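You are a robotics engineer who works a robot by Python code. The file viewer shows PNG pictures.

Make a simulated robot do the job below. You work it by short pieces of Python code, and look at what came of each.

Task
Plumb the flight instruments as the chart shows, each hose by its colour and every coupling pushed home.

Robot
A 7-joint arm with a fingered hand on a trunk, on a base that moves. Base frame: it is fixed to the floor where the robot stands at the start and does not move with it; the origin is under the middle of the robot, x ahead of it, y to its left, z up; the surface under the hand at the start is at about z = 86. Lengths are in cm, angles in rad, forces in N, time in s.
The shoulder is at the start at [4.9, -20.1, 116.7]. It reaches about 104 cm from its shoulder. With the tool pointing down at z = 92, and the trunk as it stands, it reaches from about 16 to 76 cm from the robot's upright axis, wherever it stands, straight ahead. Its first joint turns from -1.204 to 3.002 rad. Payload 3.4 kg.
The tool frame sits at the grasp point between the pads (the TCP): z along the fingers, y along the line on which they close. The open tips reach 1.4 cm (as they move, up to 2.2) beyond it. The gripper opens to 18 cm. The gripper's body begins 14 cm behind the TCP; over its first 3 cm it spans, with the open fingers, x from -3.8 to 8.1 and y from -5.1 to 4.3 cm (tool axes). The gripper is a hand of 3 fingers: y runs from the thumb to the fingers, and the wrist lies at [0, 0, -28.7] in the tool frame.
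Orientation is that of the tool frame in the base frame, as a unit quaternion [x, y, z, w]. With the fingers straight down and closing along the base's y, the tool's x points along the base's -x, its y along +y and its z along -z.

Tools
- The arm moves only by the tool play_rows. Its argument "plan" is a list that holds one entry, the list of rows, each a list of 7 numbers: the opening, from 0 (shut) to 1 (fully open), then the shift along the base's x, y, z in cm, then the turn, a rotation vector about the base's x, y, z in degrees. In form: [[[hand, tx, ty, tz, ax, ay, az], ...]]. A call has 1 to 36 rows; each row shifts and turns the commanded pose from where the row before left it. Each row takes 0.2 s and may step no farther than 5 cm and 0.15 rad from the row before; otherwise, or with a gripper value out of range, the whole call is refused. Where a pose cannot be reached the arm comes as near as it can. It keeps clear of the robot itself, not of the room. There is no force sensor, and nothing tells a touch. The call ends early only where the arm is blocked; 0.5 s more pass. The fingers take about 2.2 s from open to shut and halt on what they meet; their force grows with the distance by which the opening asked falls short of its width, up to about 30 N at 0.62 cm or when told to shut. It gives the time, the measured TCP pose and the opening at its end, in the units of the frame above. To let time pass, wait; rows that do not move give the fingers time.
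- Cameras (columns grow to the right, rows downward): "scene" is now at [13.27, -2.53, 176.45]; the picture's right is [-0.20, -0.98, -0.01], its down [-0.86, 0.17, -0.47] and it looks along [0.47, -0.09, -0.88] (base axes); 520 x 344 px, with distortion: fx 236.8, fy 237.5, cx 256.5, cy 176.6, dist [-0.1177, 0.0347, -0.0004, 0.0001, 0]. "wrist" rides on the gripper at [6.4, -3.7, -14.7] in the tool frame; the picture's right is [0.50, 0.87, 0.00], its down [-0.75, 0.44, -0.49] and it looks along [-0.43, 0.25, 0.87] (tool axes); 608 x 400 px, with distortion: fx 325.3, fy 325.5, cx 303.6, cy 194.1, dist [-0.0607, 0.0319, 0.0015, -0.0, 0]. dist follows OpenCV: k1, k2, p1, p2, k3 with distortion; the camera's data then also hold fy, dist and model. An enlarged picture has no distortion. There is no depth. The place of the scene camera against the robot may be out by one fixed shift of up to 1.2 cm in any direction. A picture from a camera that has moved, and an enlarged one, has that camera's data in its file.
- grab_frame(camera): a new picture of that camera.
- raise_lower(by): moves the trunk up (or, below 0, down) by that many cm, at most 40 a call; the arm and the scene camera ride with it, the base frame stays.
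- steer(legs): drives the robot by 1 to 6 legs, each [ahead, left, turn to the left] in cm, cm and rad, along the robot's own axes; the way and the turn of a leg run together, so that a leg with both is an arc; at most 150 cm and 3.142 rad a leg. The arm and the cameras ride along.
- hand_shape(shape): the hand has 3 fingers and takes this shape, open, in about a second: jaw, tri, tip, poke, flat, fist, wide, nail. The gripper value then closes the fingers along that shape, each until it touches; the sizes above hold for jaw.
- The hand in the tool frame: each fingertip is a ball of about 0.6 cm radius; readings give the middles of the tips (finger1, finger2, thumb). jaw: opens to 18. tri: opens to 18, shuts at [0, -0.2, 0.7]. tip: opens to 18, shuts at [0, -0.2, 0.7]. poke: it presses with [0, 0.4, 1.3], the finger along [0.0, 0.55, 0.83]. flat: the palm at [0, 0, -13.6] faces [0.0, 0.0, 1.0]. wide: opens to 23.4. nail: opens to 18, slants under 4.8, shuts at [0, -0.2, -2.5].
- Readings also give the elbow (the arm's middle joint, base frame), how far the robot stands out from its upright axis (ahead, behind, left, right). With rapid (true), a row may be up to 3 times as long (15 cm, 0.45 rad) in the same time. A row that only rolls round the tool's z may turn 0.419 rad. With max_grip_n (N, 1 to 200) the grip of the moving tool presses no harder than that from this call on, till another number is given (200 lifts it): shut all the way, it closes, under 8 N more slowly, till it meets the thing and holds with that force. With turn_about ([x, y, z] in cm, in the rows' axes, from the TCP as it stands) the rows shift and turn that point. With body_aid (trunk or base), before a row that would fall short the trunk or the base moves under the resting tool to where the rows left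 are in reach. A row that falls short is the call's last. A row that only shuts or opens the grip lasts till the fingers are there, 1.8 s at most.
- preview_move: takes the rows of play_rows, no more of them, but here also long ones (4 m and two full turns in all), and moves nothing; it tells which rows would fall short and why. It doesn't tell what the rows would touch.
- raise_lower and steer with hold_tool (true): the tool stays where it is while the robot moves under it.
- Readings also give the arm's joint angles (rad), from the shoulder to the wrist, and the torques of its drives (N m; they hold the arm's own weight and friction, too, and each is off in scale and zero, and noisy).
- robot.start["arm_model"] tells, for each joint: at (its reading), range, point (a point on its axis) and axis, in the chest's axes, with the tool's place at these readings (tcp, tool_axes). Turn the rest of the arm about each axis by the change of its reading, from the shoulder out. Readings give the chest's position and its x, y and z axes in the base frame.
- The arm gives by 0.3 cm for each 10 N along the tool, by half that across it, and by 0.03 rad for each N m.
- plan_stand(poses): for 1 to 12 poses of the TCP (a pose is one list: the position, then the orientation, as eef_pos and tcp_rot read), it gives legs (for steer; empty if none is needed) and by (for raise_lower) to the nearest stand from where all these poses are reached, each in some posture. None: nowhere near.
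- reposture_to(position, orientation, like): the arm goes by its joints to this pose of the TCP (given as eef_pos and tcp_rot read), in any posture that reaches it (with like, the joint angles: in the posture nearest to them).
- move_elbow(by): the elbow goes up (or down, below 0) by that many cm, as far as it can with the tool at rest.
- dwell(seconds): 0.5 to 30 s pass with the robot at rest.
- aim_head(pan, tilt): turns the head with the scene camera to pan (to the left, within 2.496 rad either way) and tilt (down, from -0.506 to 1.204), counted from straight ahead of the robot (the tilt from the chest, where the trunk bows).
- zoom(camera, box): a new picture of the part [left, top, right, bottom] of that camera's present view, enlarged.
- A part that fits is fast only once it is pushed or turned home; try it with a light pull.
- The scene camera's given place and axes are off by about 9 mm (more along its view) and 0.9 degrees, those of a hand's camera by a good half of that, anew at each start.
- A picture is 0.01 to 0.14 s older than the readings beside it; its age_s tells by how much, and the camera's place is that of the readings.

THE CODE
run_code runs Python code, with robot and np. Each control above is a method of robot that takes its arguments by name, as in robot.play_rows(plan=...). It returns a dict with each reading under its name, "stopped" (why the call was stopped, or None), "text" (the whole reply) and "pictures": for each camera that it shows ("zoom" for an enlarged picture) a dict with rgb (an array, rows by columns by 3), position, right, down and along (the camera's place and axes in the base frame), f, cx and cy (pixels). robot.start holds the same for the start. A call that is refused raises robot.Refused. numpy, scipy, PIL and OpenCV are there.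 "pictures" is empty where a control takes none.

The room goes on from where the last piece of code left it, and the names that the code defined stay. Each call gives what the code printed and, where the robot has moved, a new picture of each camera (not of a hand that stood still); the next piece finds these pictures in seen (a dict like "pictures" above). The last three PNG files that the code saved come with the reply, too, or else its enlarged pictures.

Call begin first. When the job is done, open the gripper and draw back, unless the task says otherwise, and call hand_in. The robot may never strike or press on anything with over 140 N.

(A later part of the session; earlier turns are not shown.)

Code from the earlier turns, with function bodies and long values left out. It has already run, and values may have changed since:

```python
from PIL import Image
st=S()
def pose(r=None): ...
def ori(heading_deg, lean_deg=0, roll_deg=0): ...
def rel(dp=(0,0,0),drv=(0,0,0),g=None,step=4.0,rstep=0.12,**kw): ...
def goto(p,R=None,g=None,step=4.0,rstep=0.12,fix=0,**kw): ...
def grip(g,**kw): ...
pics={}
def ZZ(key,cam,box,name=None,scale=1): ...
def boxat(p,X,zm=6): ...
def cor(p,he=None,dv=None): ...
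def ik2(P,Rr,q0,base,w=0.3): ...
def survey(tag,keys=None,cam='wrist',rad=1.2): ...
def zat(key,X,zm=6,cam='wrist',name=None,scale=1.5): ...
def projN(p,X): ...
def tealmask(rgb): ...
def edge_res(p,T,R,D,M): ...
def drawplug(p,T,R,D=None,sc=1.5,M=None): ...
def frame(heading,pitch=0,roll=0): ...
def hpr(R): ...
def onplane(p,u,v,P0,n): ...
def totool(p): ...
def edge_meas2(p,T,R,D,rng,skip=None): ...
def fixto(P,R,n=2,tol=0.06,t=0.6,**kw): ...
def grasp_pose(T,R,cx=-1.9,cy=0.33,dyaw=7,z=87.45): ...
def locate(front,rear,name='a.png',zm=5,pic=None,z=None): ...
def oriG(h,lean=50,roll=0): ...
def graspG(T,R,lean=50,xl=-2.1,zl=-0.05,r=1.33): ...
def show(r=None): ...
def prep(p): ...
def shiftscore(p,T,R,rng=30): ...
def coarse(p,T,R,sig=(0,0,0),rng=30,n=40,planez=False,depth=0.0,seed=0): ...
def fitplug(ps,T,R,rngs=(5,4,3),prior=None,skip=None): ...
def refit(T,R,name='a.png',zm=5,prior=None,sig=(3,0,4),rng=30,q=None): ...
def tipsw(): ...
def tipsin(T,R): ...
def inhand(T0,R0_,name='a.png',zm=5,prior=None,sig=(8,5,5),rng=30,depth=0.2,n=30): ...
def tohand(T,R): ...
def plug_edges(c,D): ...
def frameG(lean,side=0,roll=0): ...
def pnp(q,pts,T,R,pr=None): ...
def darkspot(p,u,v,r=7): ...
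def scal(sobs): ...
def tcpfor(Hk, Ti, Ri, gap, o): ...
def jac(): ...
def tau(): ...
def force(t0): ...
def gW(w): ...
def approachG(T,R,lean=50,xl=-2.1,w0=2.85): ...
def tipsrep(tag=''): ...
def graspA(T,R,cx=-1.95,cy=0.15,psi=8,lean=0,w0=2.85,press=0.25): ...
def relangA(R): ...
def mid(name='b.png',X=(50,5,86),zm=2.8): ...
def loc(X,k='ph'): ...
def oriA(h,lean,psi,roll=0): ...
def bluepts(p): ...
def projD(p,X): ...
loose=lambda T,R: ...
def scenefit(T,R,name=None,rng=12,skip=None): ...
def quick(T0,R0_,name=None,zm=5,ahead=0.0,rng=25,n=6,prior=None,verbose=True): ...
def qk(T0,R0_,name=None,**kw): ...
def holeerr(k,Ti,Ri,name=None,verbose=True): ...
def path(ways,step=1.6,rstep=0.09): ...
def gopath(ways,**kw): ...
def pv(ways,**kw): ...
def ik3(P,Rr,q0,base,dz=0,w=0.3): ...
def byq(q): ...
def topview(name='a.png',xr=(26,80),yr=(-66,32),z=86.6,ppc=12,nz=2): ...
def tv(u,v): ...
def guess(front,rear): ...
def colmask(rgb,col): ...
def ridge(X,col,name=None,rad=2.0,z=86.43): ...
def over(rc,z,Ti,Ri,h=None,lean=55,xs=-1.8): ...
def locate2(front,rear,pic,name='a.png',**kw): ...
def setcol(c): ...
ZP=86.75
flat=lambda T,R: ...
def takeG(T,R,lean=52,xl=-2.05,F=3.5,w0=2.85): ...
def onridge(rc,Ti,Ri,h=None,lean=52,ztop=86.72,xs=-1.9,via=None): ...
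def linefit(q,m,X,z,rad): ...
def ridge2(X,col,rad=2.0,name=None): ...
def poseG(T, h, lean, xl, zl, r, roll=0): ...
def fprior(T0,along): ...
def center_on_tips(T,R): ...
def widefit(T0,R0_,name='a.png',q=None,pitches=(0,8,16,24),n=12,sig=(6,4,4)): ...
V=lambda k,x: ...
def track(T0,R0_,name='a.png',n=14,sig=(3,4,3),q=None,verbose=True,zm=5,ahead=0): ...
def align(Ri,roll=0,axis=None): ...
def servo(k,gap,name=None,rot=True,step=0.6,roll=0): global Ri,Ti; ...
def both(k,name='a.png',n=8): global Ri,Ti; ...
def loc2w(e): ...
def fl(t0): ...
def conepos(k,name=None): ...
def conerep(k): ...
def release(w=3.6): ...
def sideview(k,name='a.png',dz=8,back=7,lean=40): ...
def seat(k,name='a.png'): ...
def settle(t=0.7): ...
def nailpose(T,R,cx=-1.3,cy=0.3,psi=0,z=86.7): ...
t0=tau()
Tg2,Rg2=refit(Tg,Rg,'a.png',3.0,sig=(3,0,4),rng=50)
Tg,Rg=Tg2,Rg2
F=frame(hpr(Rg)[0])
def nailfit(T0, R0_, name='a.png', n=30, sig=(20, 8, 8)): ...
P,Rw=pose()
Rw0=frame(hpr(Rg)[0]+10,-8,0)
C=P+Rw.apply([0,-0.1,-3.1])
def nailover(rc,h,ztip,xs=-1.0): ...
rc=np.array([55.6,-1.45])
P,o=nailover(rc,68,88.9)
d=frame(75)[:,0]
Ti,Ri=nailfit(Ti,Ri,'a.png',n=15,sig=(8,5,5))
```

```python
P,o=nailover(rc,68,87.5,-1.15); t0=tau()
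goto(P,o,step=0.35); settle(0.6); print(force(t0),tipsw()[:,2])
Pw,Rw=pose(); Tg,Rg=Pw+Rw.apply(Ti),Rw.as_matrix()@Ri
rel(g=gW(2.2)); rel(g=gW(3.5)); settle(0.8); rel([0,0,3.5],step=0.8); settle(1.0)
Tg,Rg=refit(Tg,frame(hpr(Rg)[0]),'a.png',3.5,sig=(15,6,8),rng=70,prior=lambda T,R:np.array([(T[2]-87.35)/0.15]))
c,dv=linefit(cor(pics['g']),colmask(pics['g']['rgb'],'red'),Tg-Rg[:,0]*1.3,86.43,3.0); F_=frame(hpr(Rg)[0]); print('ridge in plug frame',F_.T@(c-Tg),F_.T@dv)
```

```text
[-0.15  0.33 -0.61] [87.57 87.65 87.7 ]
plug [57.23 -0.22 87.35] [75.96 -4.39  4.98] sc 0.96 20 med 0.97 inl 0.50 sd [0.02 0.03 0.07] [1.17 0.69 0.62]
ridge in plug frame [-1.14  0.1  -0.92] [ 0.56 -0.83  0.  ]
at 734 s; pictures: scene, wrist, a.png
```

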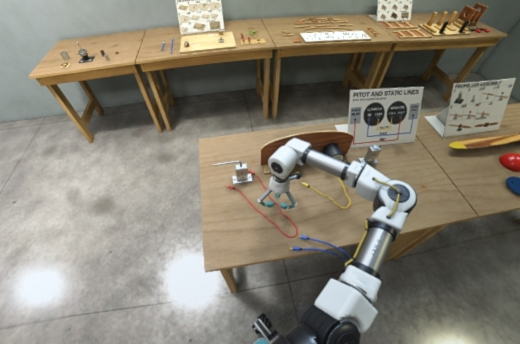

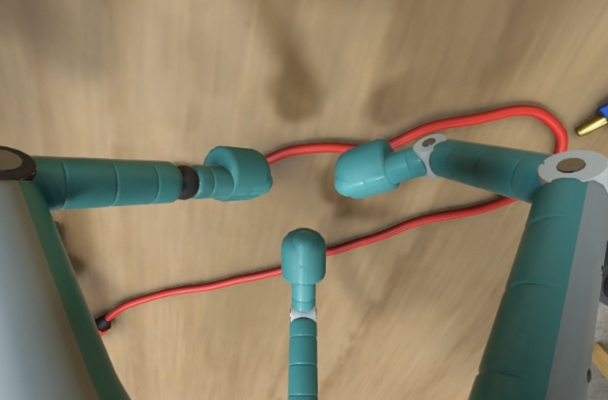

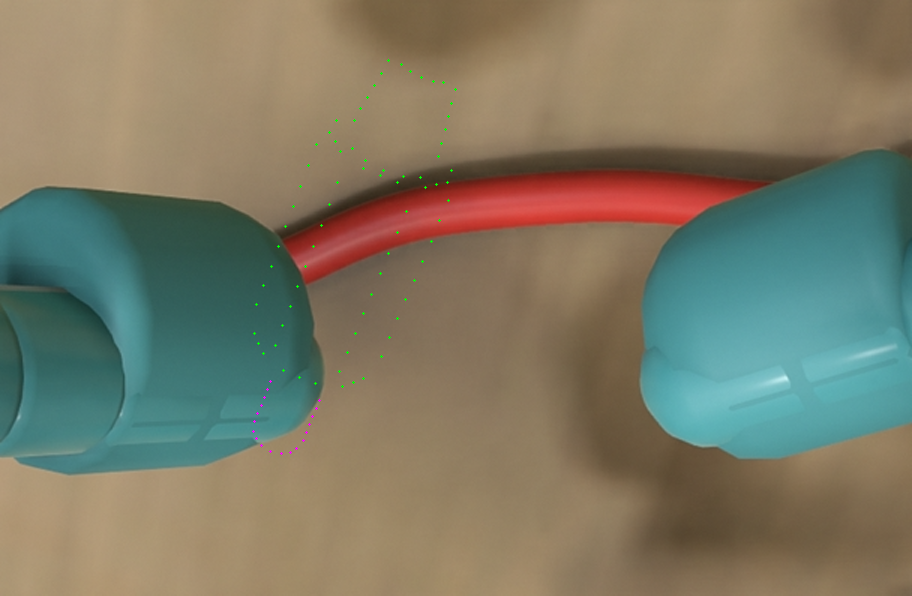

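```python
gopath([([44,-14,103],oriG(60,40))],step=3,rstep=0.12); settle(); topview('a.png'); p=zat('s',[58,-18,87],4,'scene','b.png',2)
```

```text
at 738 s; pictures: scene, wrist, a.png, b.png
```

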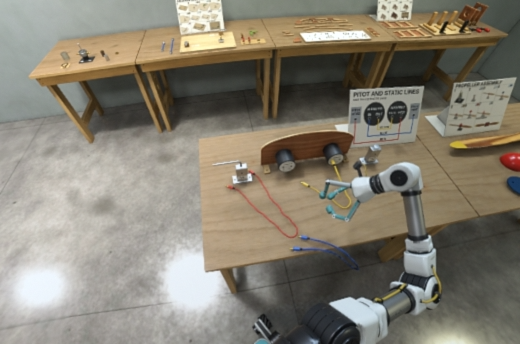

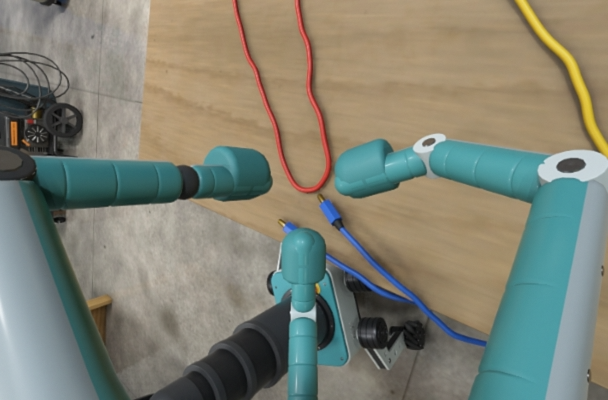

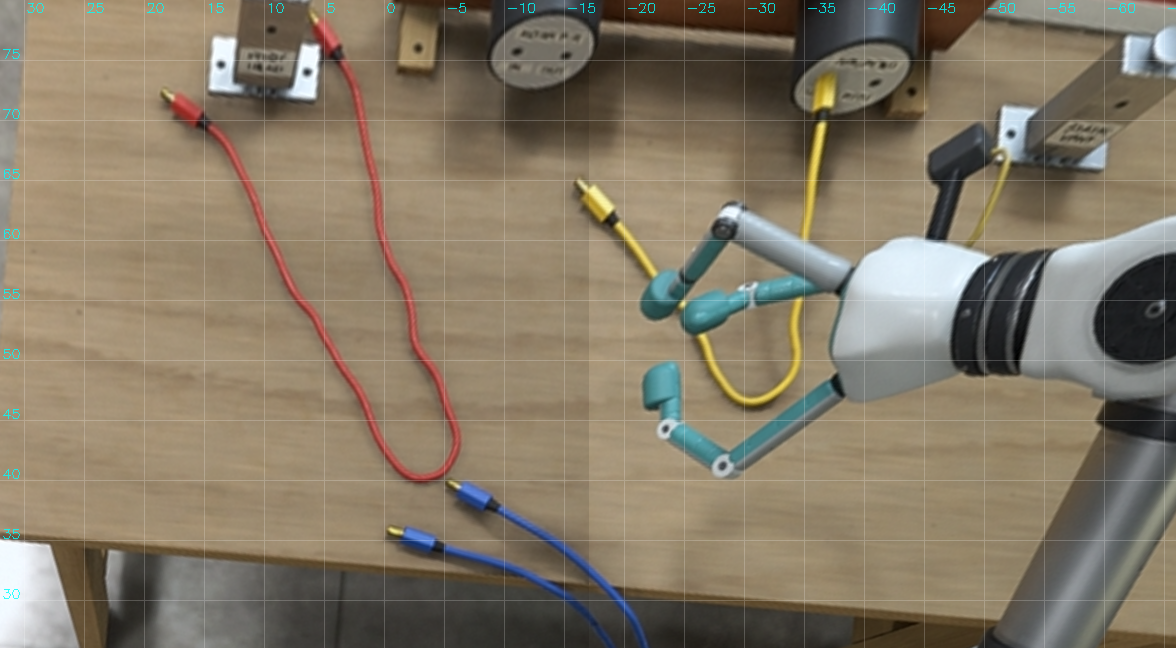

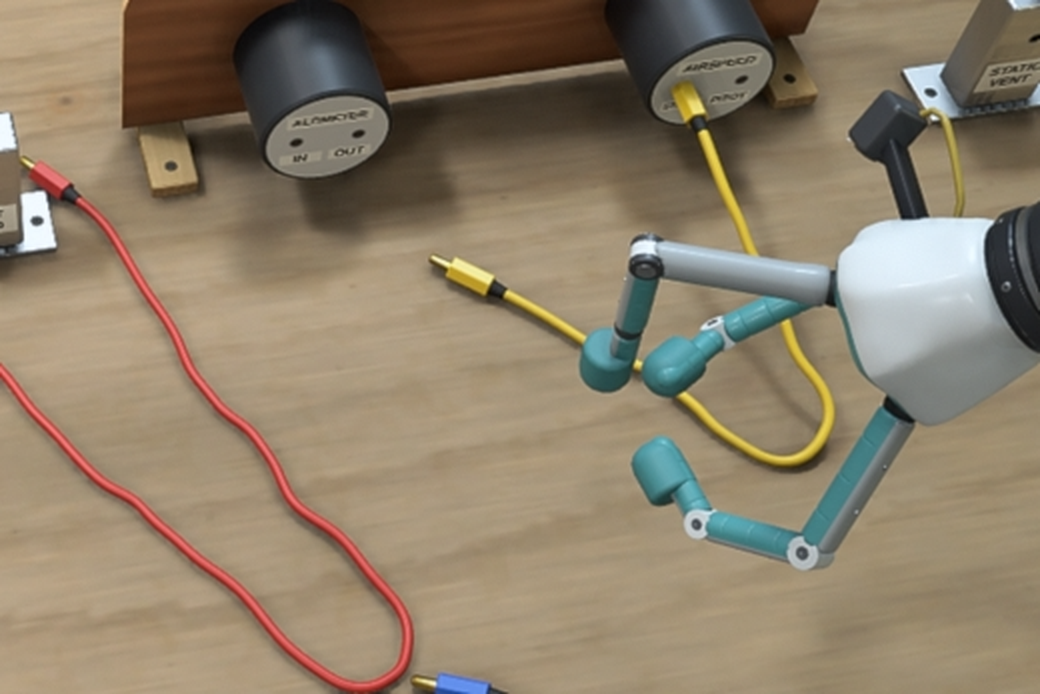

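```python
gopath([([44,-6,101],ori(60))],step=3,rstep=0.12); settle()
st.last=robot.hand_shape(shape='jaw'); grip(0.0,max_grip_n=5); settle()
o=ori(60); P=np.array([43.3,-2.4,87.5])
fixto(P+[0,0,2.5],o,1,step=2.5); p=zat('g',[43,-3,86.4],2.0,'wrist','a.png'); t0=tau()
goto(P,o,step=0.6); settle(); print(tipsw(),force(t0))
```

```text
[[42.93 -2.81 86.68]
 [43.36 -1.9  86.75]
 [43.72 -2.75 86.65]] [-0.34 -0.1   0.62]
at 756 s; pictures: scene, wrist, a.png
```

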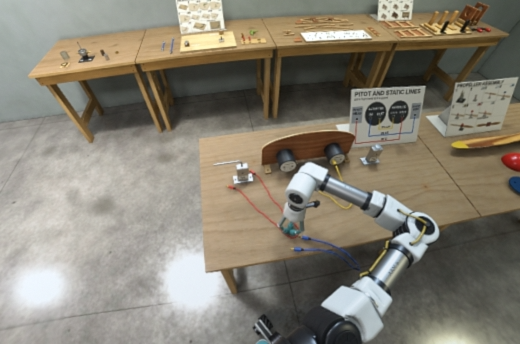

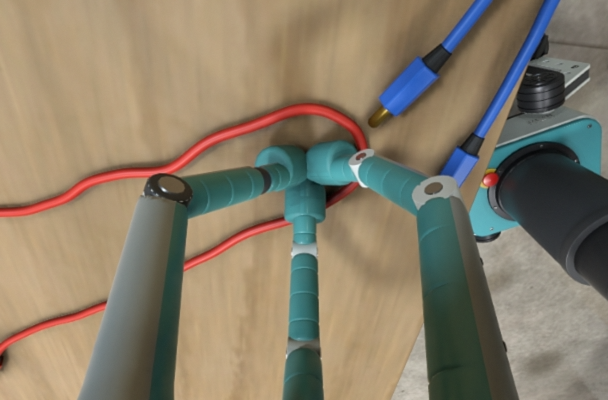

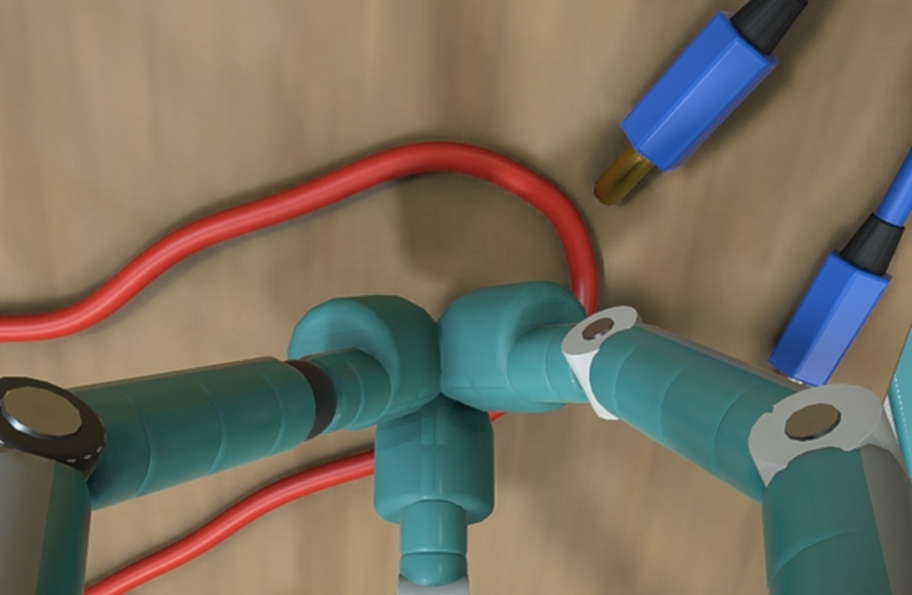

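```python
gopath([([44.8,-4.2,87.5],o),([47.0,-9.5,87.5],o)],step=0.7); settle(); print(force(t0)); mid('a.png',(54,-6,86),3.0)
```

```text
[-0.15 -0.15 -0.23]
at 761 s; pictures: scene, wrist, a.png
```

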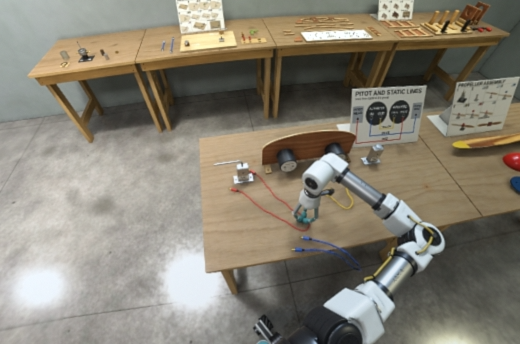

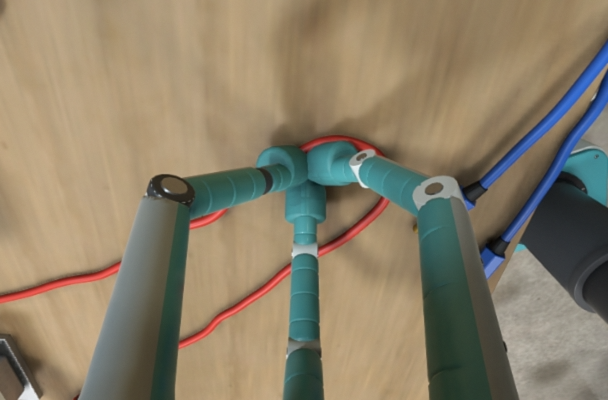

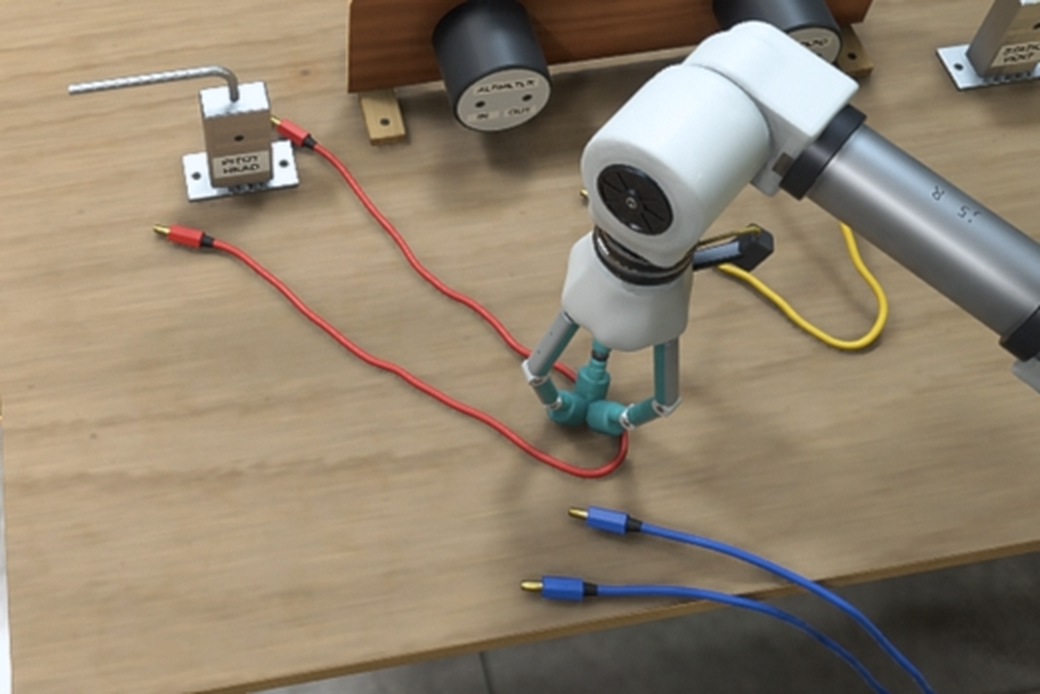

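```python
gopath([([45.5,-14,87.5],o),([41,-21,87.5],o)],step=0.8); settle(); print(force(t0)); topview('a.png')
```

```text
[1.81 0.4  7.98]
at 771 s; pictures: scene, wrist, a.png
```

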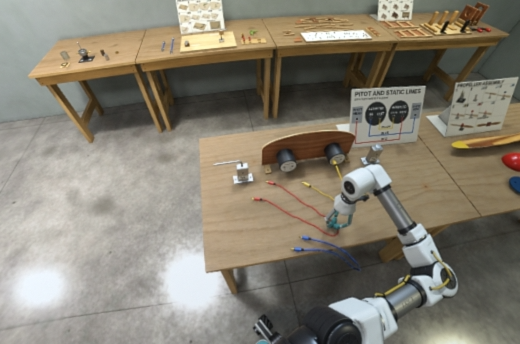

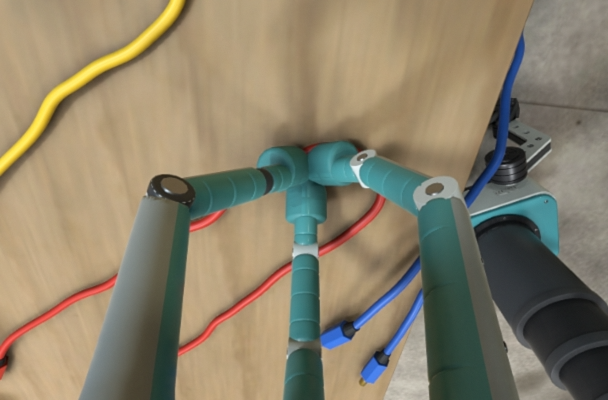

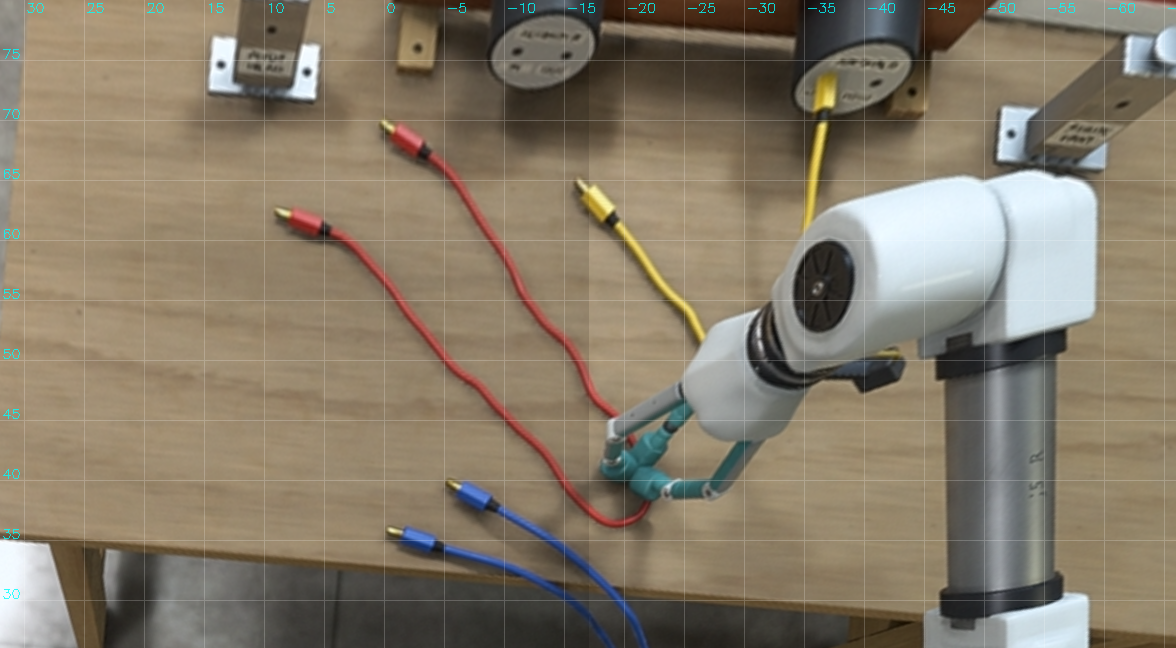

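```python
rel([0.5,0.8,0.3],step=0.5); rel([0,0,3],step=1.0)
o=ori(20)
gopath([([61.3,-5.2,90.5],o)],step=3,rstep=0.1); settle(); fixto(np.array([61.5,-5.3,88.2]),o,1,step=1.0); t0=tau()
rel([0,0,87.52-pose()[0][2]],step=0.35); settle(); print(tipsw()[:,2],force(t0))
rel([1.3,-7.3,0],step=0.7); settle(); print(tipsw()[:,2],force(t0)); mid('a.png',(56,-10,86),3.5)
```

```text
[86.8  86.87 86.84] [0.06 0.1  0.32]
[86.7  86.79 86.7 ] [-0.24  0.45  2.76]
at 788 s; pictures: scene, wrist, a.png
```

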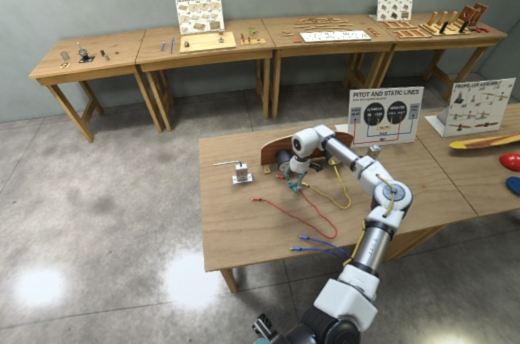

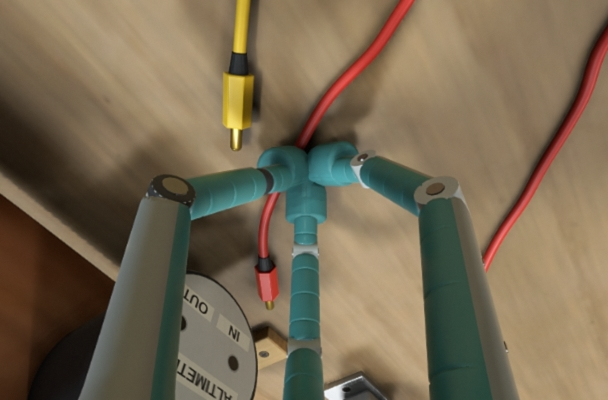

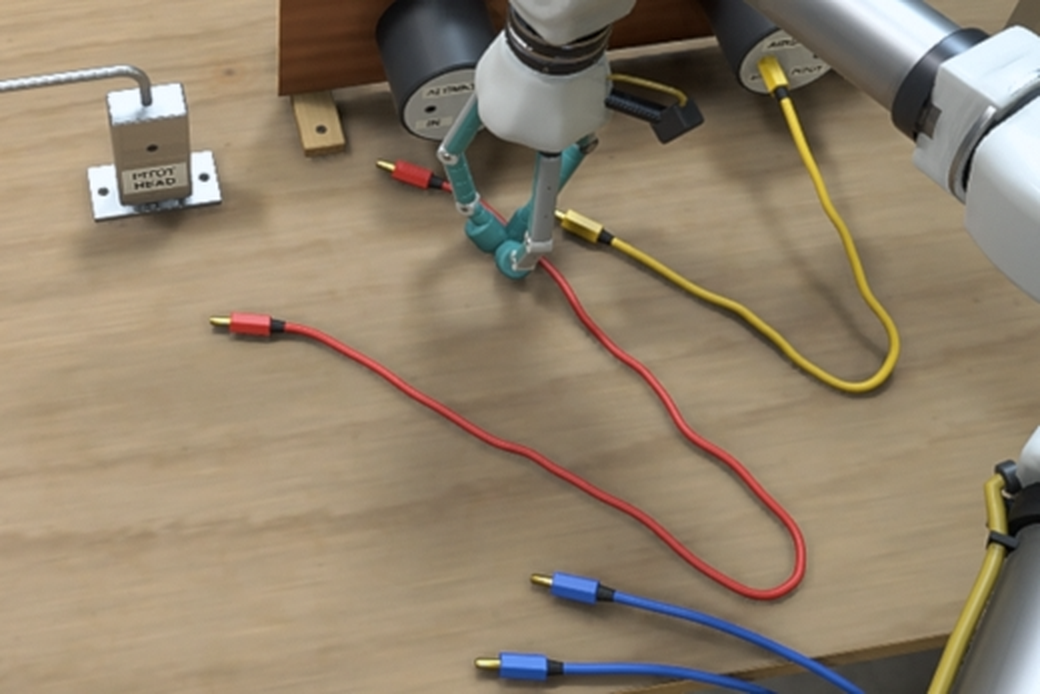

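```python
rel([-0.6,2.5,0.2],step=0.5); rel([-2,0,3],step=1.0)
gopath([([46,-16,104],oriG(60,40))],step=3,rstep=0.12); settle(); topview('a.png')
```

```text
at 798 s; pictures: scene, wrist, a.png
```

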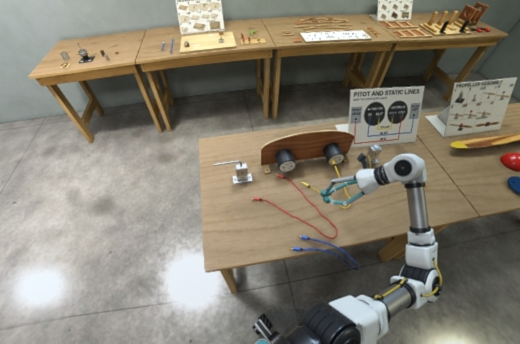

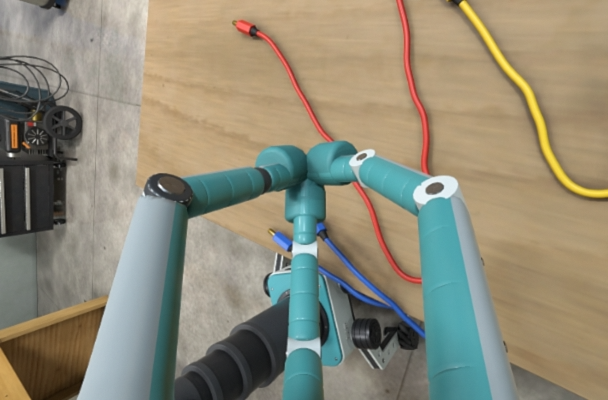

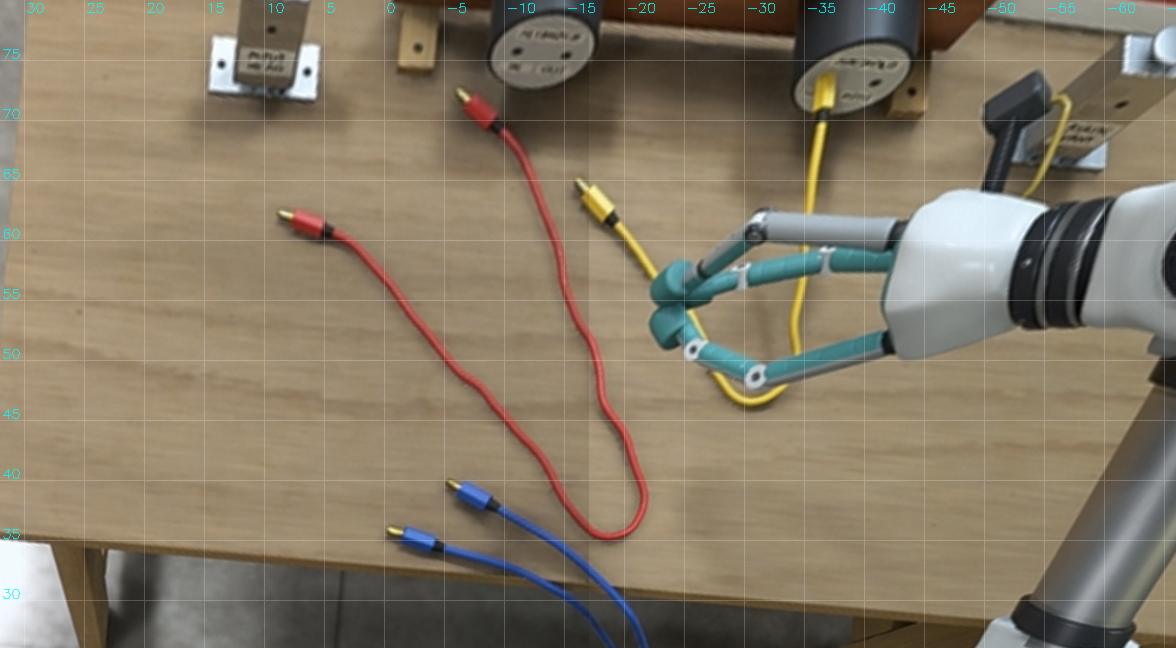

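```python
def nailhover(T,R,name='a.png',w=3.6,dz=3.5):
    P,o=nailpose(T,R,-1.3,0.5)
    if st.last['shape']!='nail':
        st.last=robot.hand_shape(shape='nail'); st.g=1.0
    grip(gW(w),max_grip_n=20)
    ok=gopath([(P+[-1,0,dz+6],o),(P+[0,0,dz],o)],step=3,rstep=0.12)
    if not ok: return T,R
    settle(0.8)
    return refit(T,R,name,3.5,sig=(3,0,6),rng=60)
def naildown(T,R,name='a.png'):
    P,o=nailpose(T,R,-1.3,0.52)
    fixto(P+[0,0,1.6],o,2,step=0.8); t0=tau()
    rel([0,0,P[2]-pose()[0][2]+0.15],step=0.35); settle(0.5); print(tipsw()[:,2],force(t0))
    T2,R2=refit(T,R,name,3.0,sig=(3,0,4),rng=40); print(tipsin(T2,R2))
    return T2,R2,t0
def nailshut(T,R,t0,cx=-1.3,lift=1.8):
    F=frame(hpr(R)[0]); c=F.T@(tipsw().mean(0)-T); print('centre',c)
    d=np.array([cx-c[0],0.42-c[1],0]); d=np.clip(d,-0.4,0.4); d[2]=86.62-tipsw()[:,2].mean()-0.05
    rel(F@d,step=0.2); settle(0.5); print(force(t0),tipsin(T,R))
    grip(0.0,max_grip_n=5); settle(0.6); print(st.last['grip_width'],force(t0),tipsin(T,R))
    rel([0,0,lift],step=0.8); settle(0.8); print('w',st.last['grip_width'])
Tg,Rg=guess(tv(586,186),tv(609,213)); print(Tg,hpr(Rg))
Tg,Rg=nailhover(Tg,Rg); show()
```

```text
[ 64.36 -16.95  86.75] [40.43 -0.    0.  ]
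plug [ 63.81 -16.85  86.73] [42.43  0.23 -0.16] sc 4.73 98 med 0.32 inl 0.84 sd [0.   0.01 0.01] [0.21 0.2  0.07]
t 807.4 p [ 63.03 -17.32  87.65] zt head -103.3 lean 0.4 side 0.3 w 3.57 tips [[2.12, 1.19, -2.5], [-2.09, 1.19, -2.48], [-0.01, -2.55, -2.44]] q [-0.995, 1.768, 0.932, 1.162, -1.435, 1.459, 1.014] elbow [27.96, -25.24, 120.26]
at 807 s; pictures: scene, wrist, a.png
```

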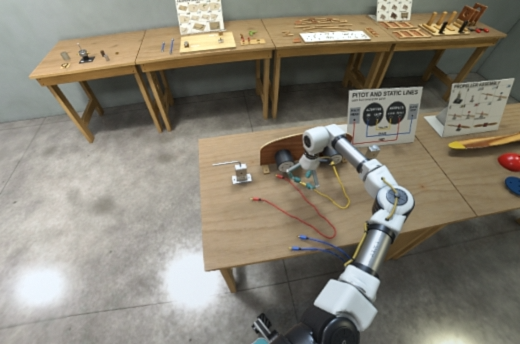

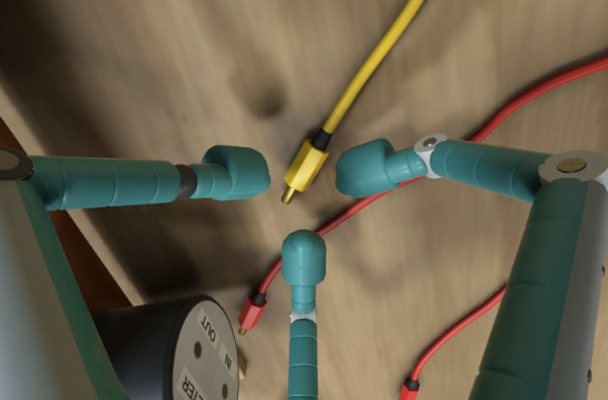

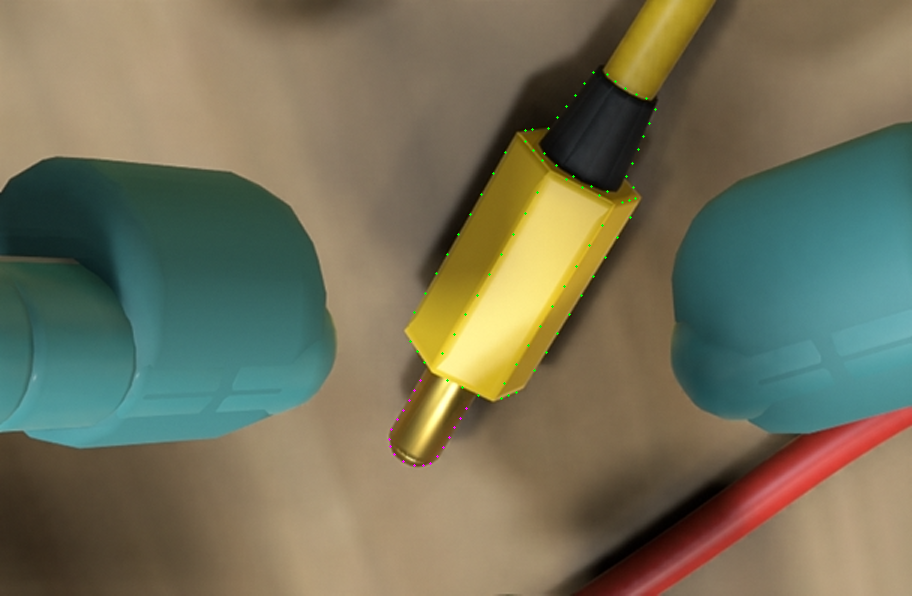

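```python
for X in ([61.5,-13.6],[59.5,-14.3],[57.5,-14.6]): c,hh=ridge(X,'red',None,1.2)
Tg,Rg,t0=naildown(Tg,Rg,None)
nailshut(Tg,Rg,t0,cx=-1.4)
P,Rw=pose(); Ti,Ri=nailfit(Ti,Ri,'a.png',n=25,sig=(20,6,6))
```

```text
ridge [ 61.55 -13.71  86.43] heading 23.7 width 0.62
ridge [ 59.5  -14.32  86.43] heading 8.8 width 0.58
ridge [ 57.51 -14.69  86.43] heading 6.8 width 0.27
[86.77 86.77 86.71] [ 0.05  0.27 -0.12]
plug [ 63.66 -16.69  86.72] [42.44 -0.16 -3.42] sc 4.65 96 med 0.51 inl 0.73 sd [0.   0.01 0.01] [0.21 0.18 0.07]
[[-3.25, 1.58, 0.13], [0.96, 1.57, 0.14], [-1.18, -2.12, -0.15]]
centre [-1.15  0.35  0.02]
[0.94 0.25 2.8 ] [[-3.4, 1.54, 0.05], [0.81, 1.54, 0.07], [-1.27, -2.11, -0.18]]
1.88 [ 0.89 -0.37  2.  ] [[-2.4, 1.09, 0.12], [-0.19, 1.06, 0.11], [-1.19, -1.2, 0.07]]
w 1.81
w 1.81 Ti [-1.33 -0.49 -2.62] world [ 63.64 -16.75  88.57] [ 41.9   3.5 -35.3] sc 4.07 n 76 inl 0.88 tips [[-2.26, 0.91, 0.9], [-0.31, 0.89, 0.86], [-1.22, -1.01, -0.52]]
at 819 s; pictures: scene, wrist, a.png
```

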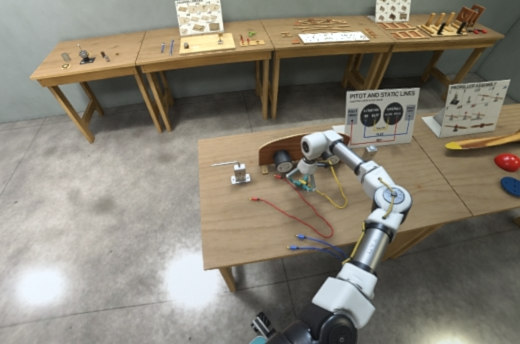

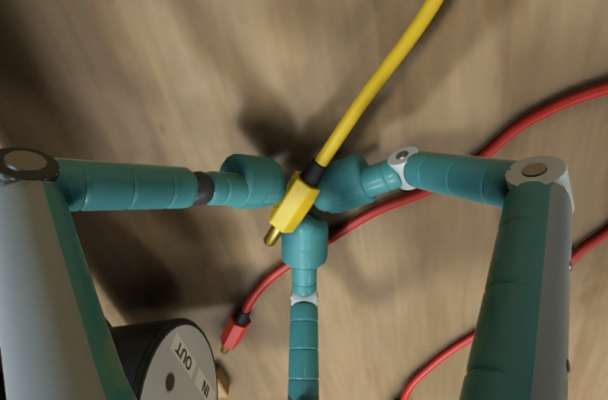

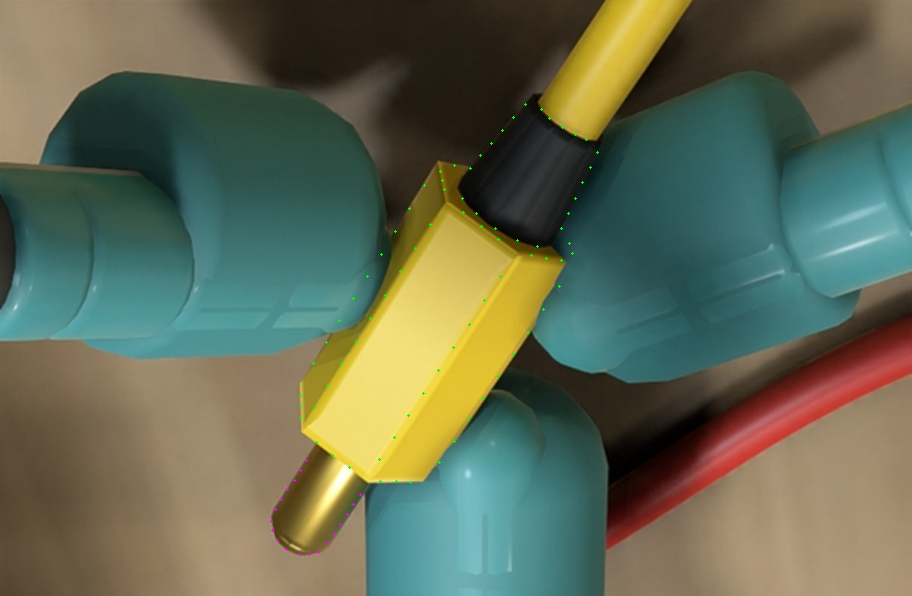

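```python
def naillay(rc,h,xs=-1.25,via=(),zt=87.3):
    global Tg,Rg
    P,o=nailover(rc,h,88.6,xs)
    if not gopath(list(via)+[(P,o)],step=1.0,rstep=0.06): return
    settle(0.6); fixto(P,o,1,step=0.5)
    if st.last['grip_width']<1.0: print('LOST'); return
    t0=tau(); rel([0,0,zt-tipsw()[:,2].mean()],step=0.35); settle(0.6); print(force(t0),tipsw()[:,2])
    Pw,Rw=pose(); Tg,Rg=Pw+Rw.apply(Ti),frame(hpr(Rw.as_matrix()@Ri)[0]); print(Tg,hpr(Rg))
    w=st.last['grip_width']; rel(g=gW(w+0.35)); settle(0.5); rel(g=gW(w+0.8)); settle(0.5)
    p=zat('g',Tg-Rg[:,0]*1.3,3.0,'wrist','b.png')
    rel(g=gW(3.5)); settle(0.8); rel([0,0,3.5],step=0.8); settle(1.0)
def onrest(T,R,col,name='a.png',zm=3.5):
    T,R=refit(T,R,name,zm,sig=(15,6,8),rng=70,prior=lambda T,R:np.array([(T[2]-87.4)/0.15]))
    q=cor(pics['g']); c,dv=linefit(q,colmask(q['rgb'],col),T-R[:,0]*1.3,86.43,3.0); F_=frame(hpr(R)[0]); c_=F_.T@(c-T); d_=F_.T@dv
    print('ridge crosses at xl %.2f angle %.0f'%(c_[0]-c_[1]*d_[0]/d_[1],np.degrees(np.arctan2(d_[1],d_[0]))))
    return T,R
naillay([60.3,-14.1],53)
Tg,Rg=onrest(Tg,Rg,'red')
```

```text
[ 0.26 -0.11  1.15] [87.33 87.4  87.32]
[ 61.11 -13.15  87.23] [52.27 -0.    0.  ]
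plug [ 61.5  -14.01  87.27] [50.61  9.65 -1.03] sc 2.16 50 med 1.10 inl 0.54 sd [0.01 0.01 0.04] [1.65 1.31 0.35]
ridge crosses at xl 1.03 angle -28
at 833 s; pictures: scene, wrist, b.png, a.png
```

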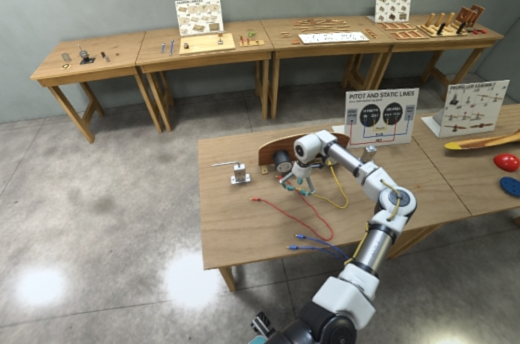

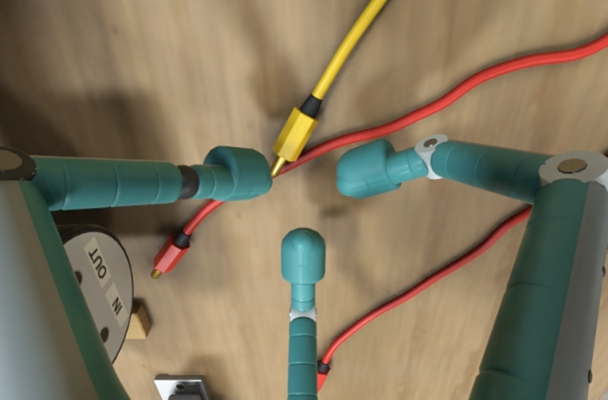

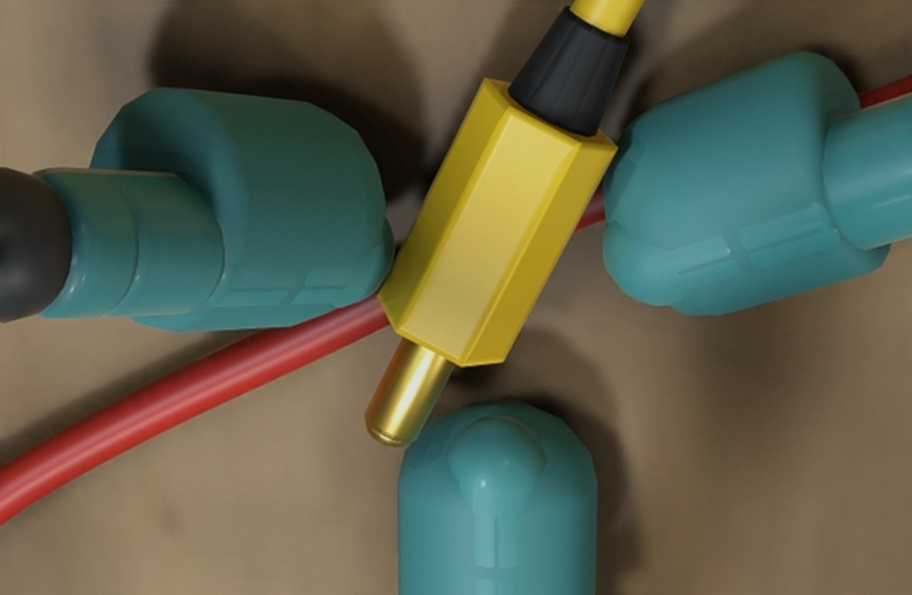

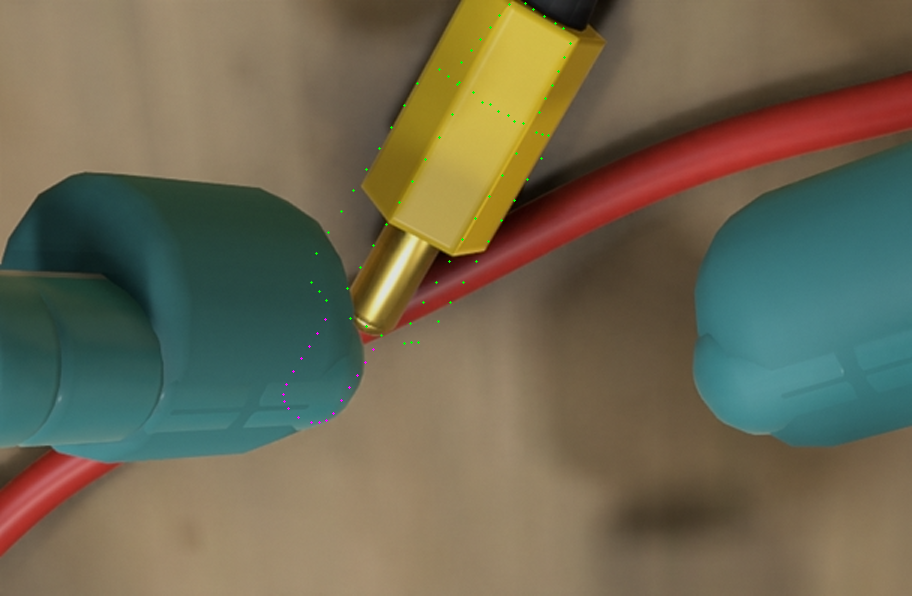

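```python
Tg=Tg-Rg[:,0]*1.1; 
Tg,Rg=refit(Tg,frame(51),'a.png',3.5,sig=(15,6,5),rng=60,prior=lambda T,R:np.array([((T-R[:,0]*2.6)[2]-86.8)/0.15]))
q=cor(pics['g']); c,dv=linefit(q,colmask(q['rgb'],'red'),Tg,86.43,3.0); print(c,np.degrees(np.arctan2(dv[1],dv[0])))
p=zat('s',Tg,6,'scene','b.png',2)
```

```text
plug [ 60.78 -14.76  86.82] [53.72  3.56 -1.07] sc 3.76 91 med 0.37 inl 0.90 sd [0.   0.01 0.02] [0.3  0.28 0.07]
[ 60.42 -13.93  86.43] 23.24319369625668
at 833 s; pictures: a.png, b.png
```

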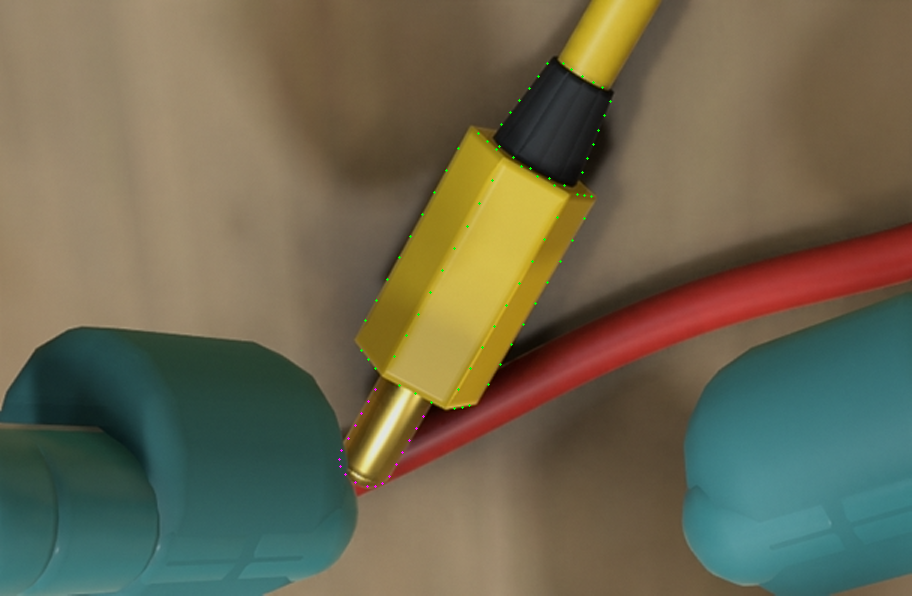

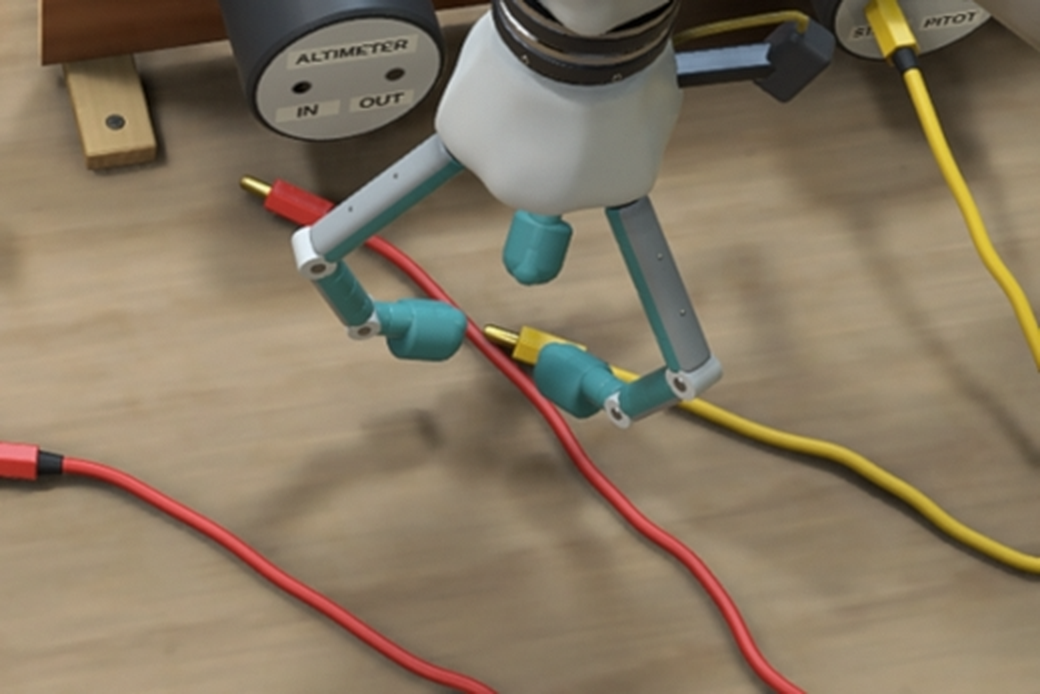

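```python
grip(0.0,max_grip_n=5); o=ori(53)
fixto(np.array([55.6,-18.2,86.3]),o,1,step=1.5); p=zat('g',[56,-18,86.4],2.0,'wrist','b.png'); t0=tau()
rel([0,0,86.72-tipsw()[:,2].mean()],step=0.4); settle(); print(tipsw()[:,2],force(t0))
rel(frame(-35)[:,0]*3.2,step=0.5); settle(); rel(-frame(-35)[:,0]*1.0+[0,0,0.3],step=0.5); rel([0,0,3.5],step=1.0); settle()
p=zat('s',[58,-18,87],5,'scene','c.png',2)
Tg,Rg=nailhover(np.array([62.8,-16.2,ZP]),frame(46))
```

```text
[86.87 86.67 86.76] [0.77 1.02 2.61]
plug [ 64.02 -17.24  86.73] [41.29  1.14 -0.13] sc 2.60 62 med 0.48 inl 0.84 sd [0.01 0.01 0.01] [0.31 0.31 0.11]
at 850 s; pictures: scene, wrist, b.png, c.png, a.png
```

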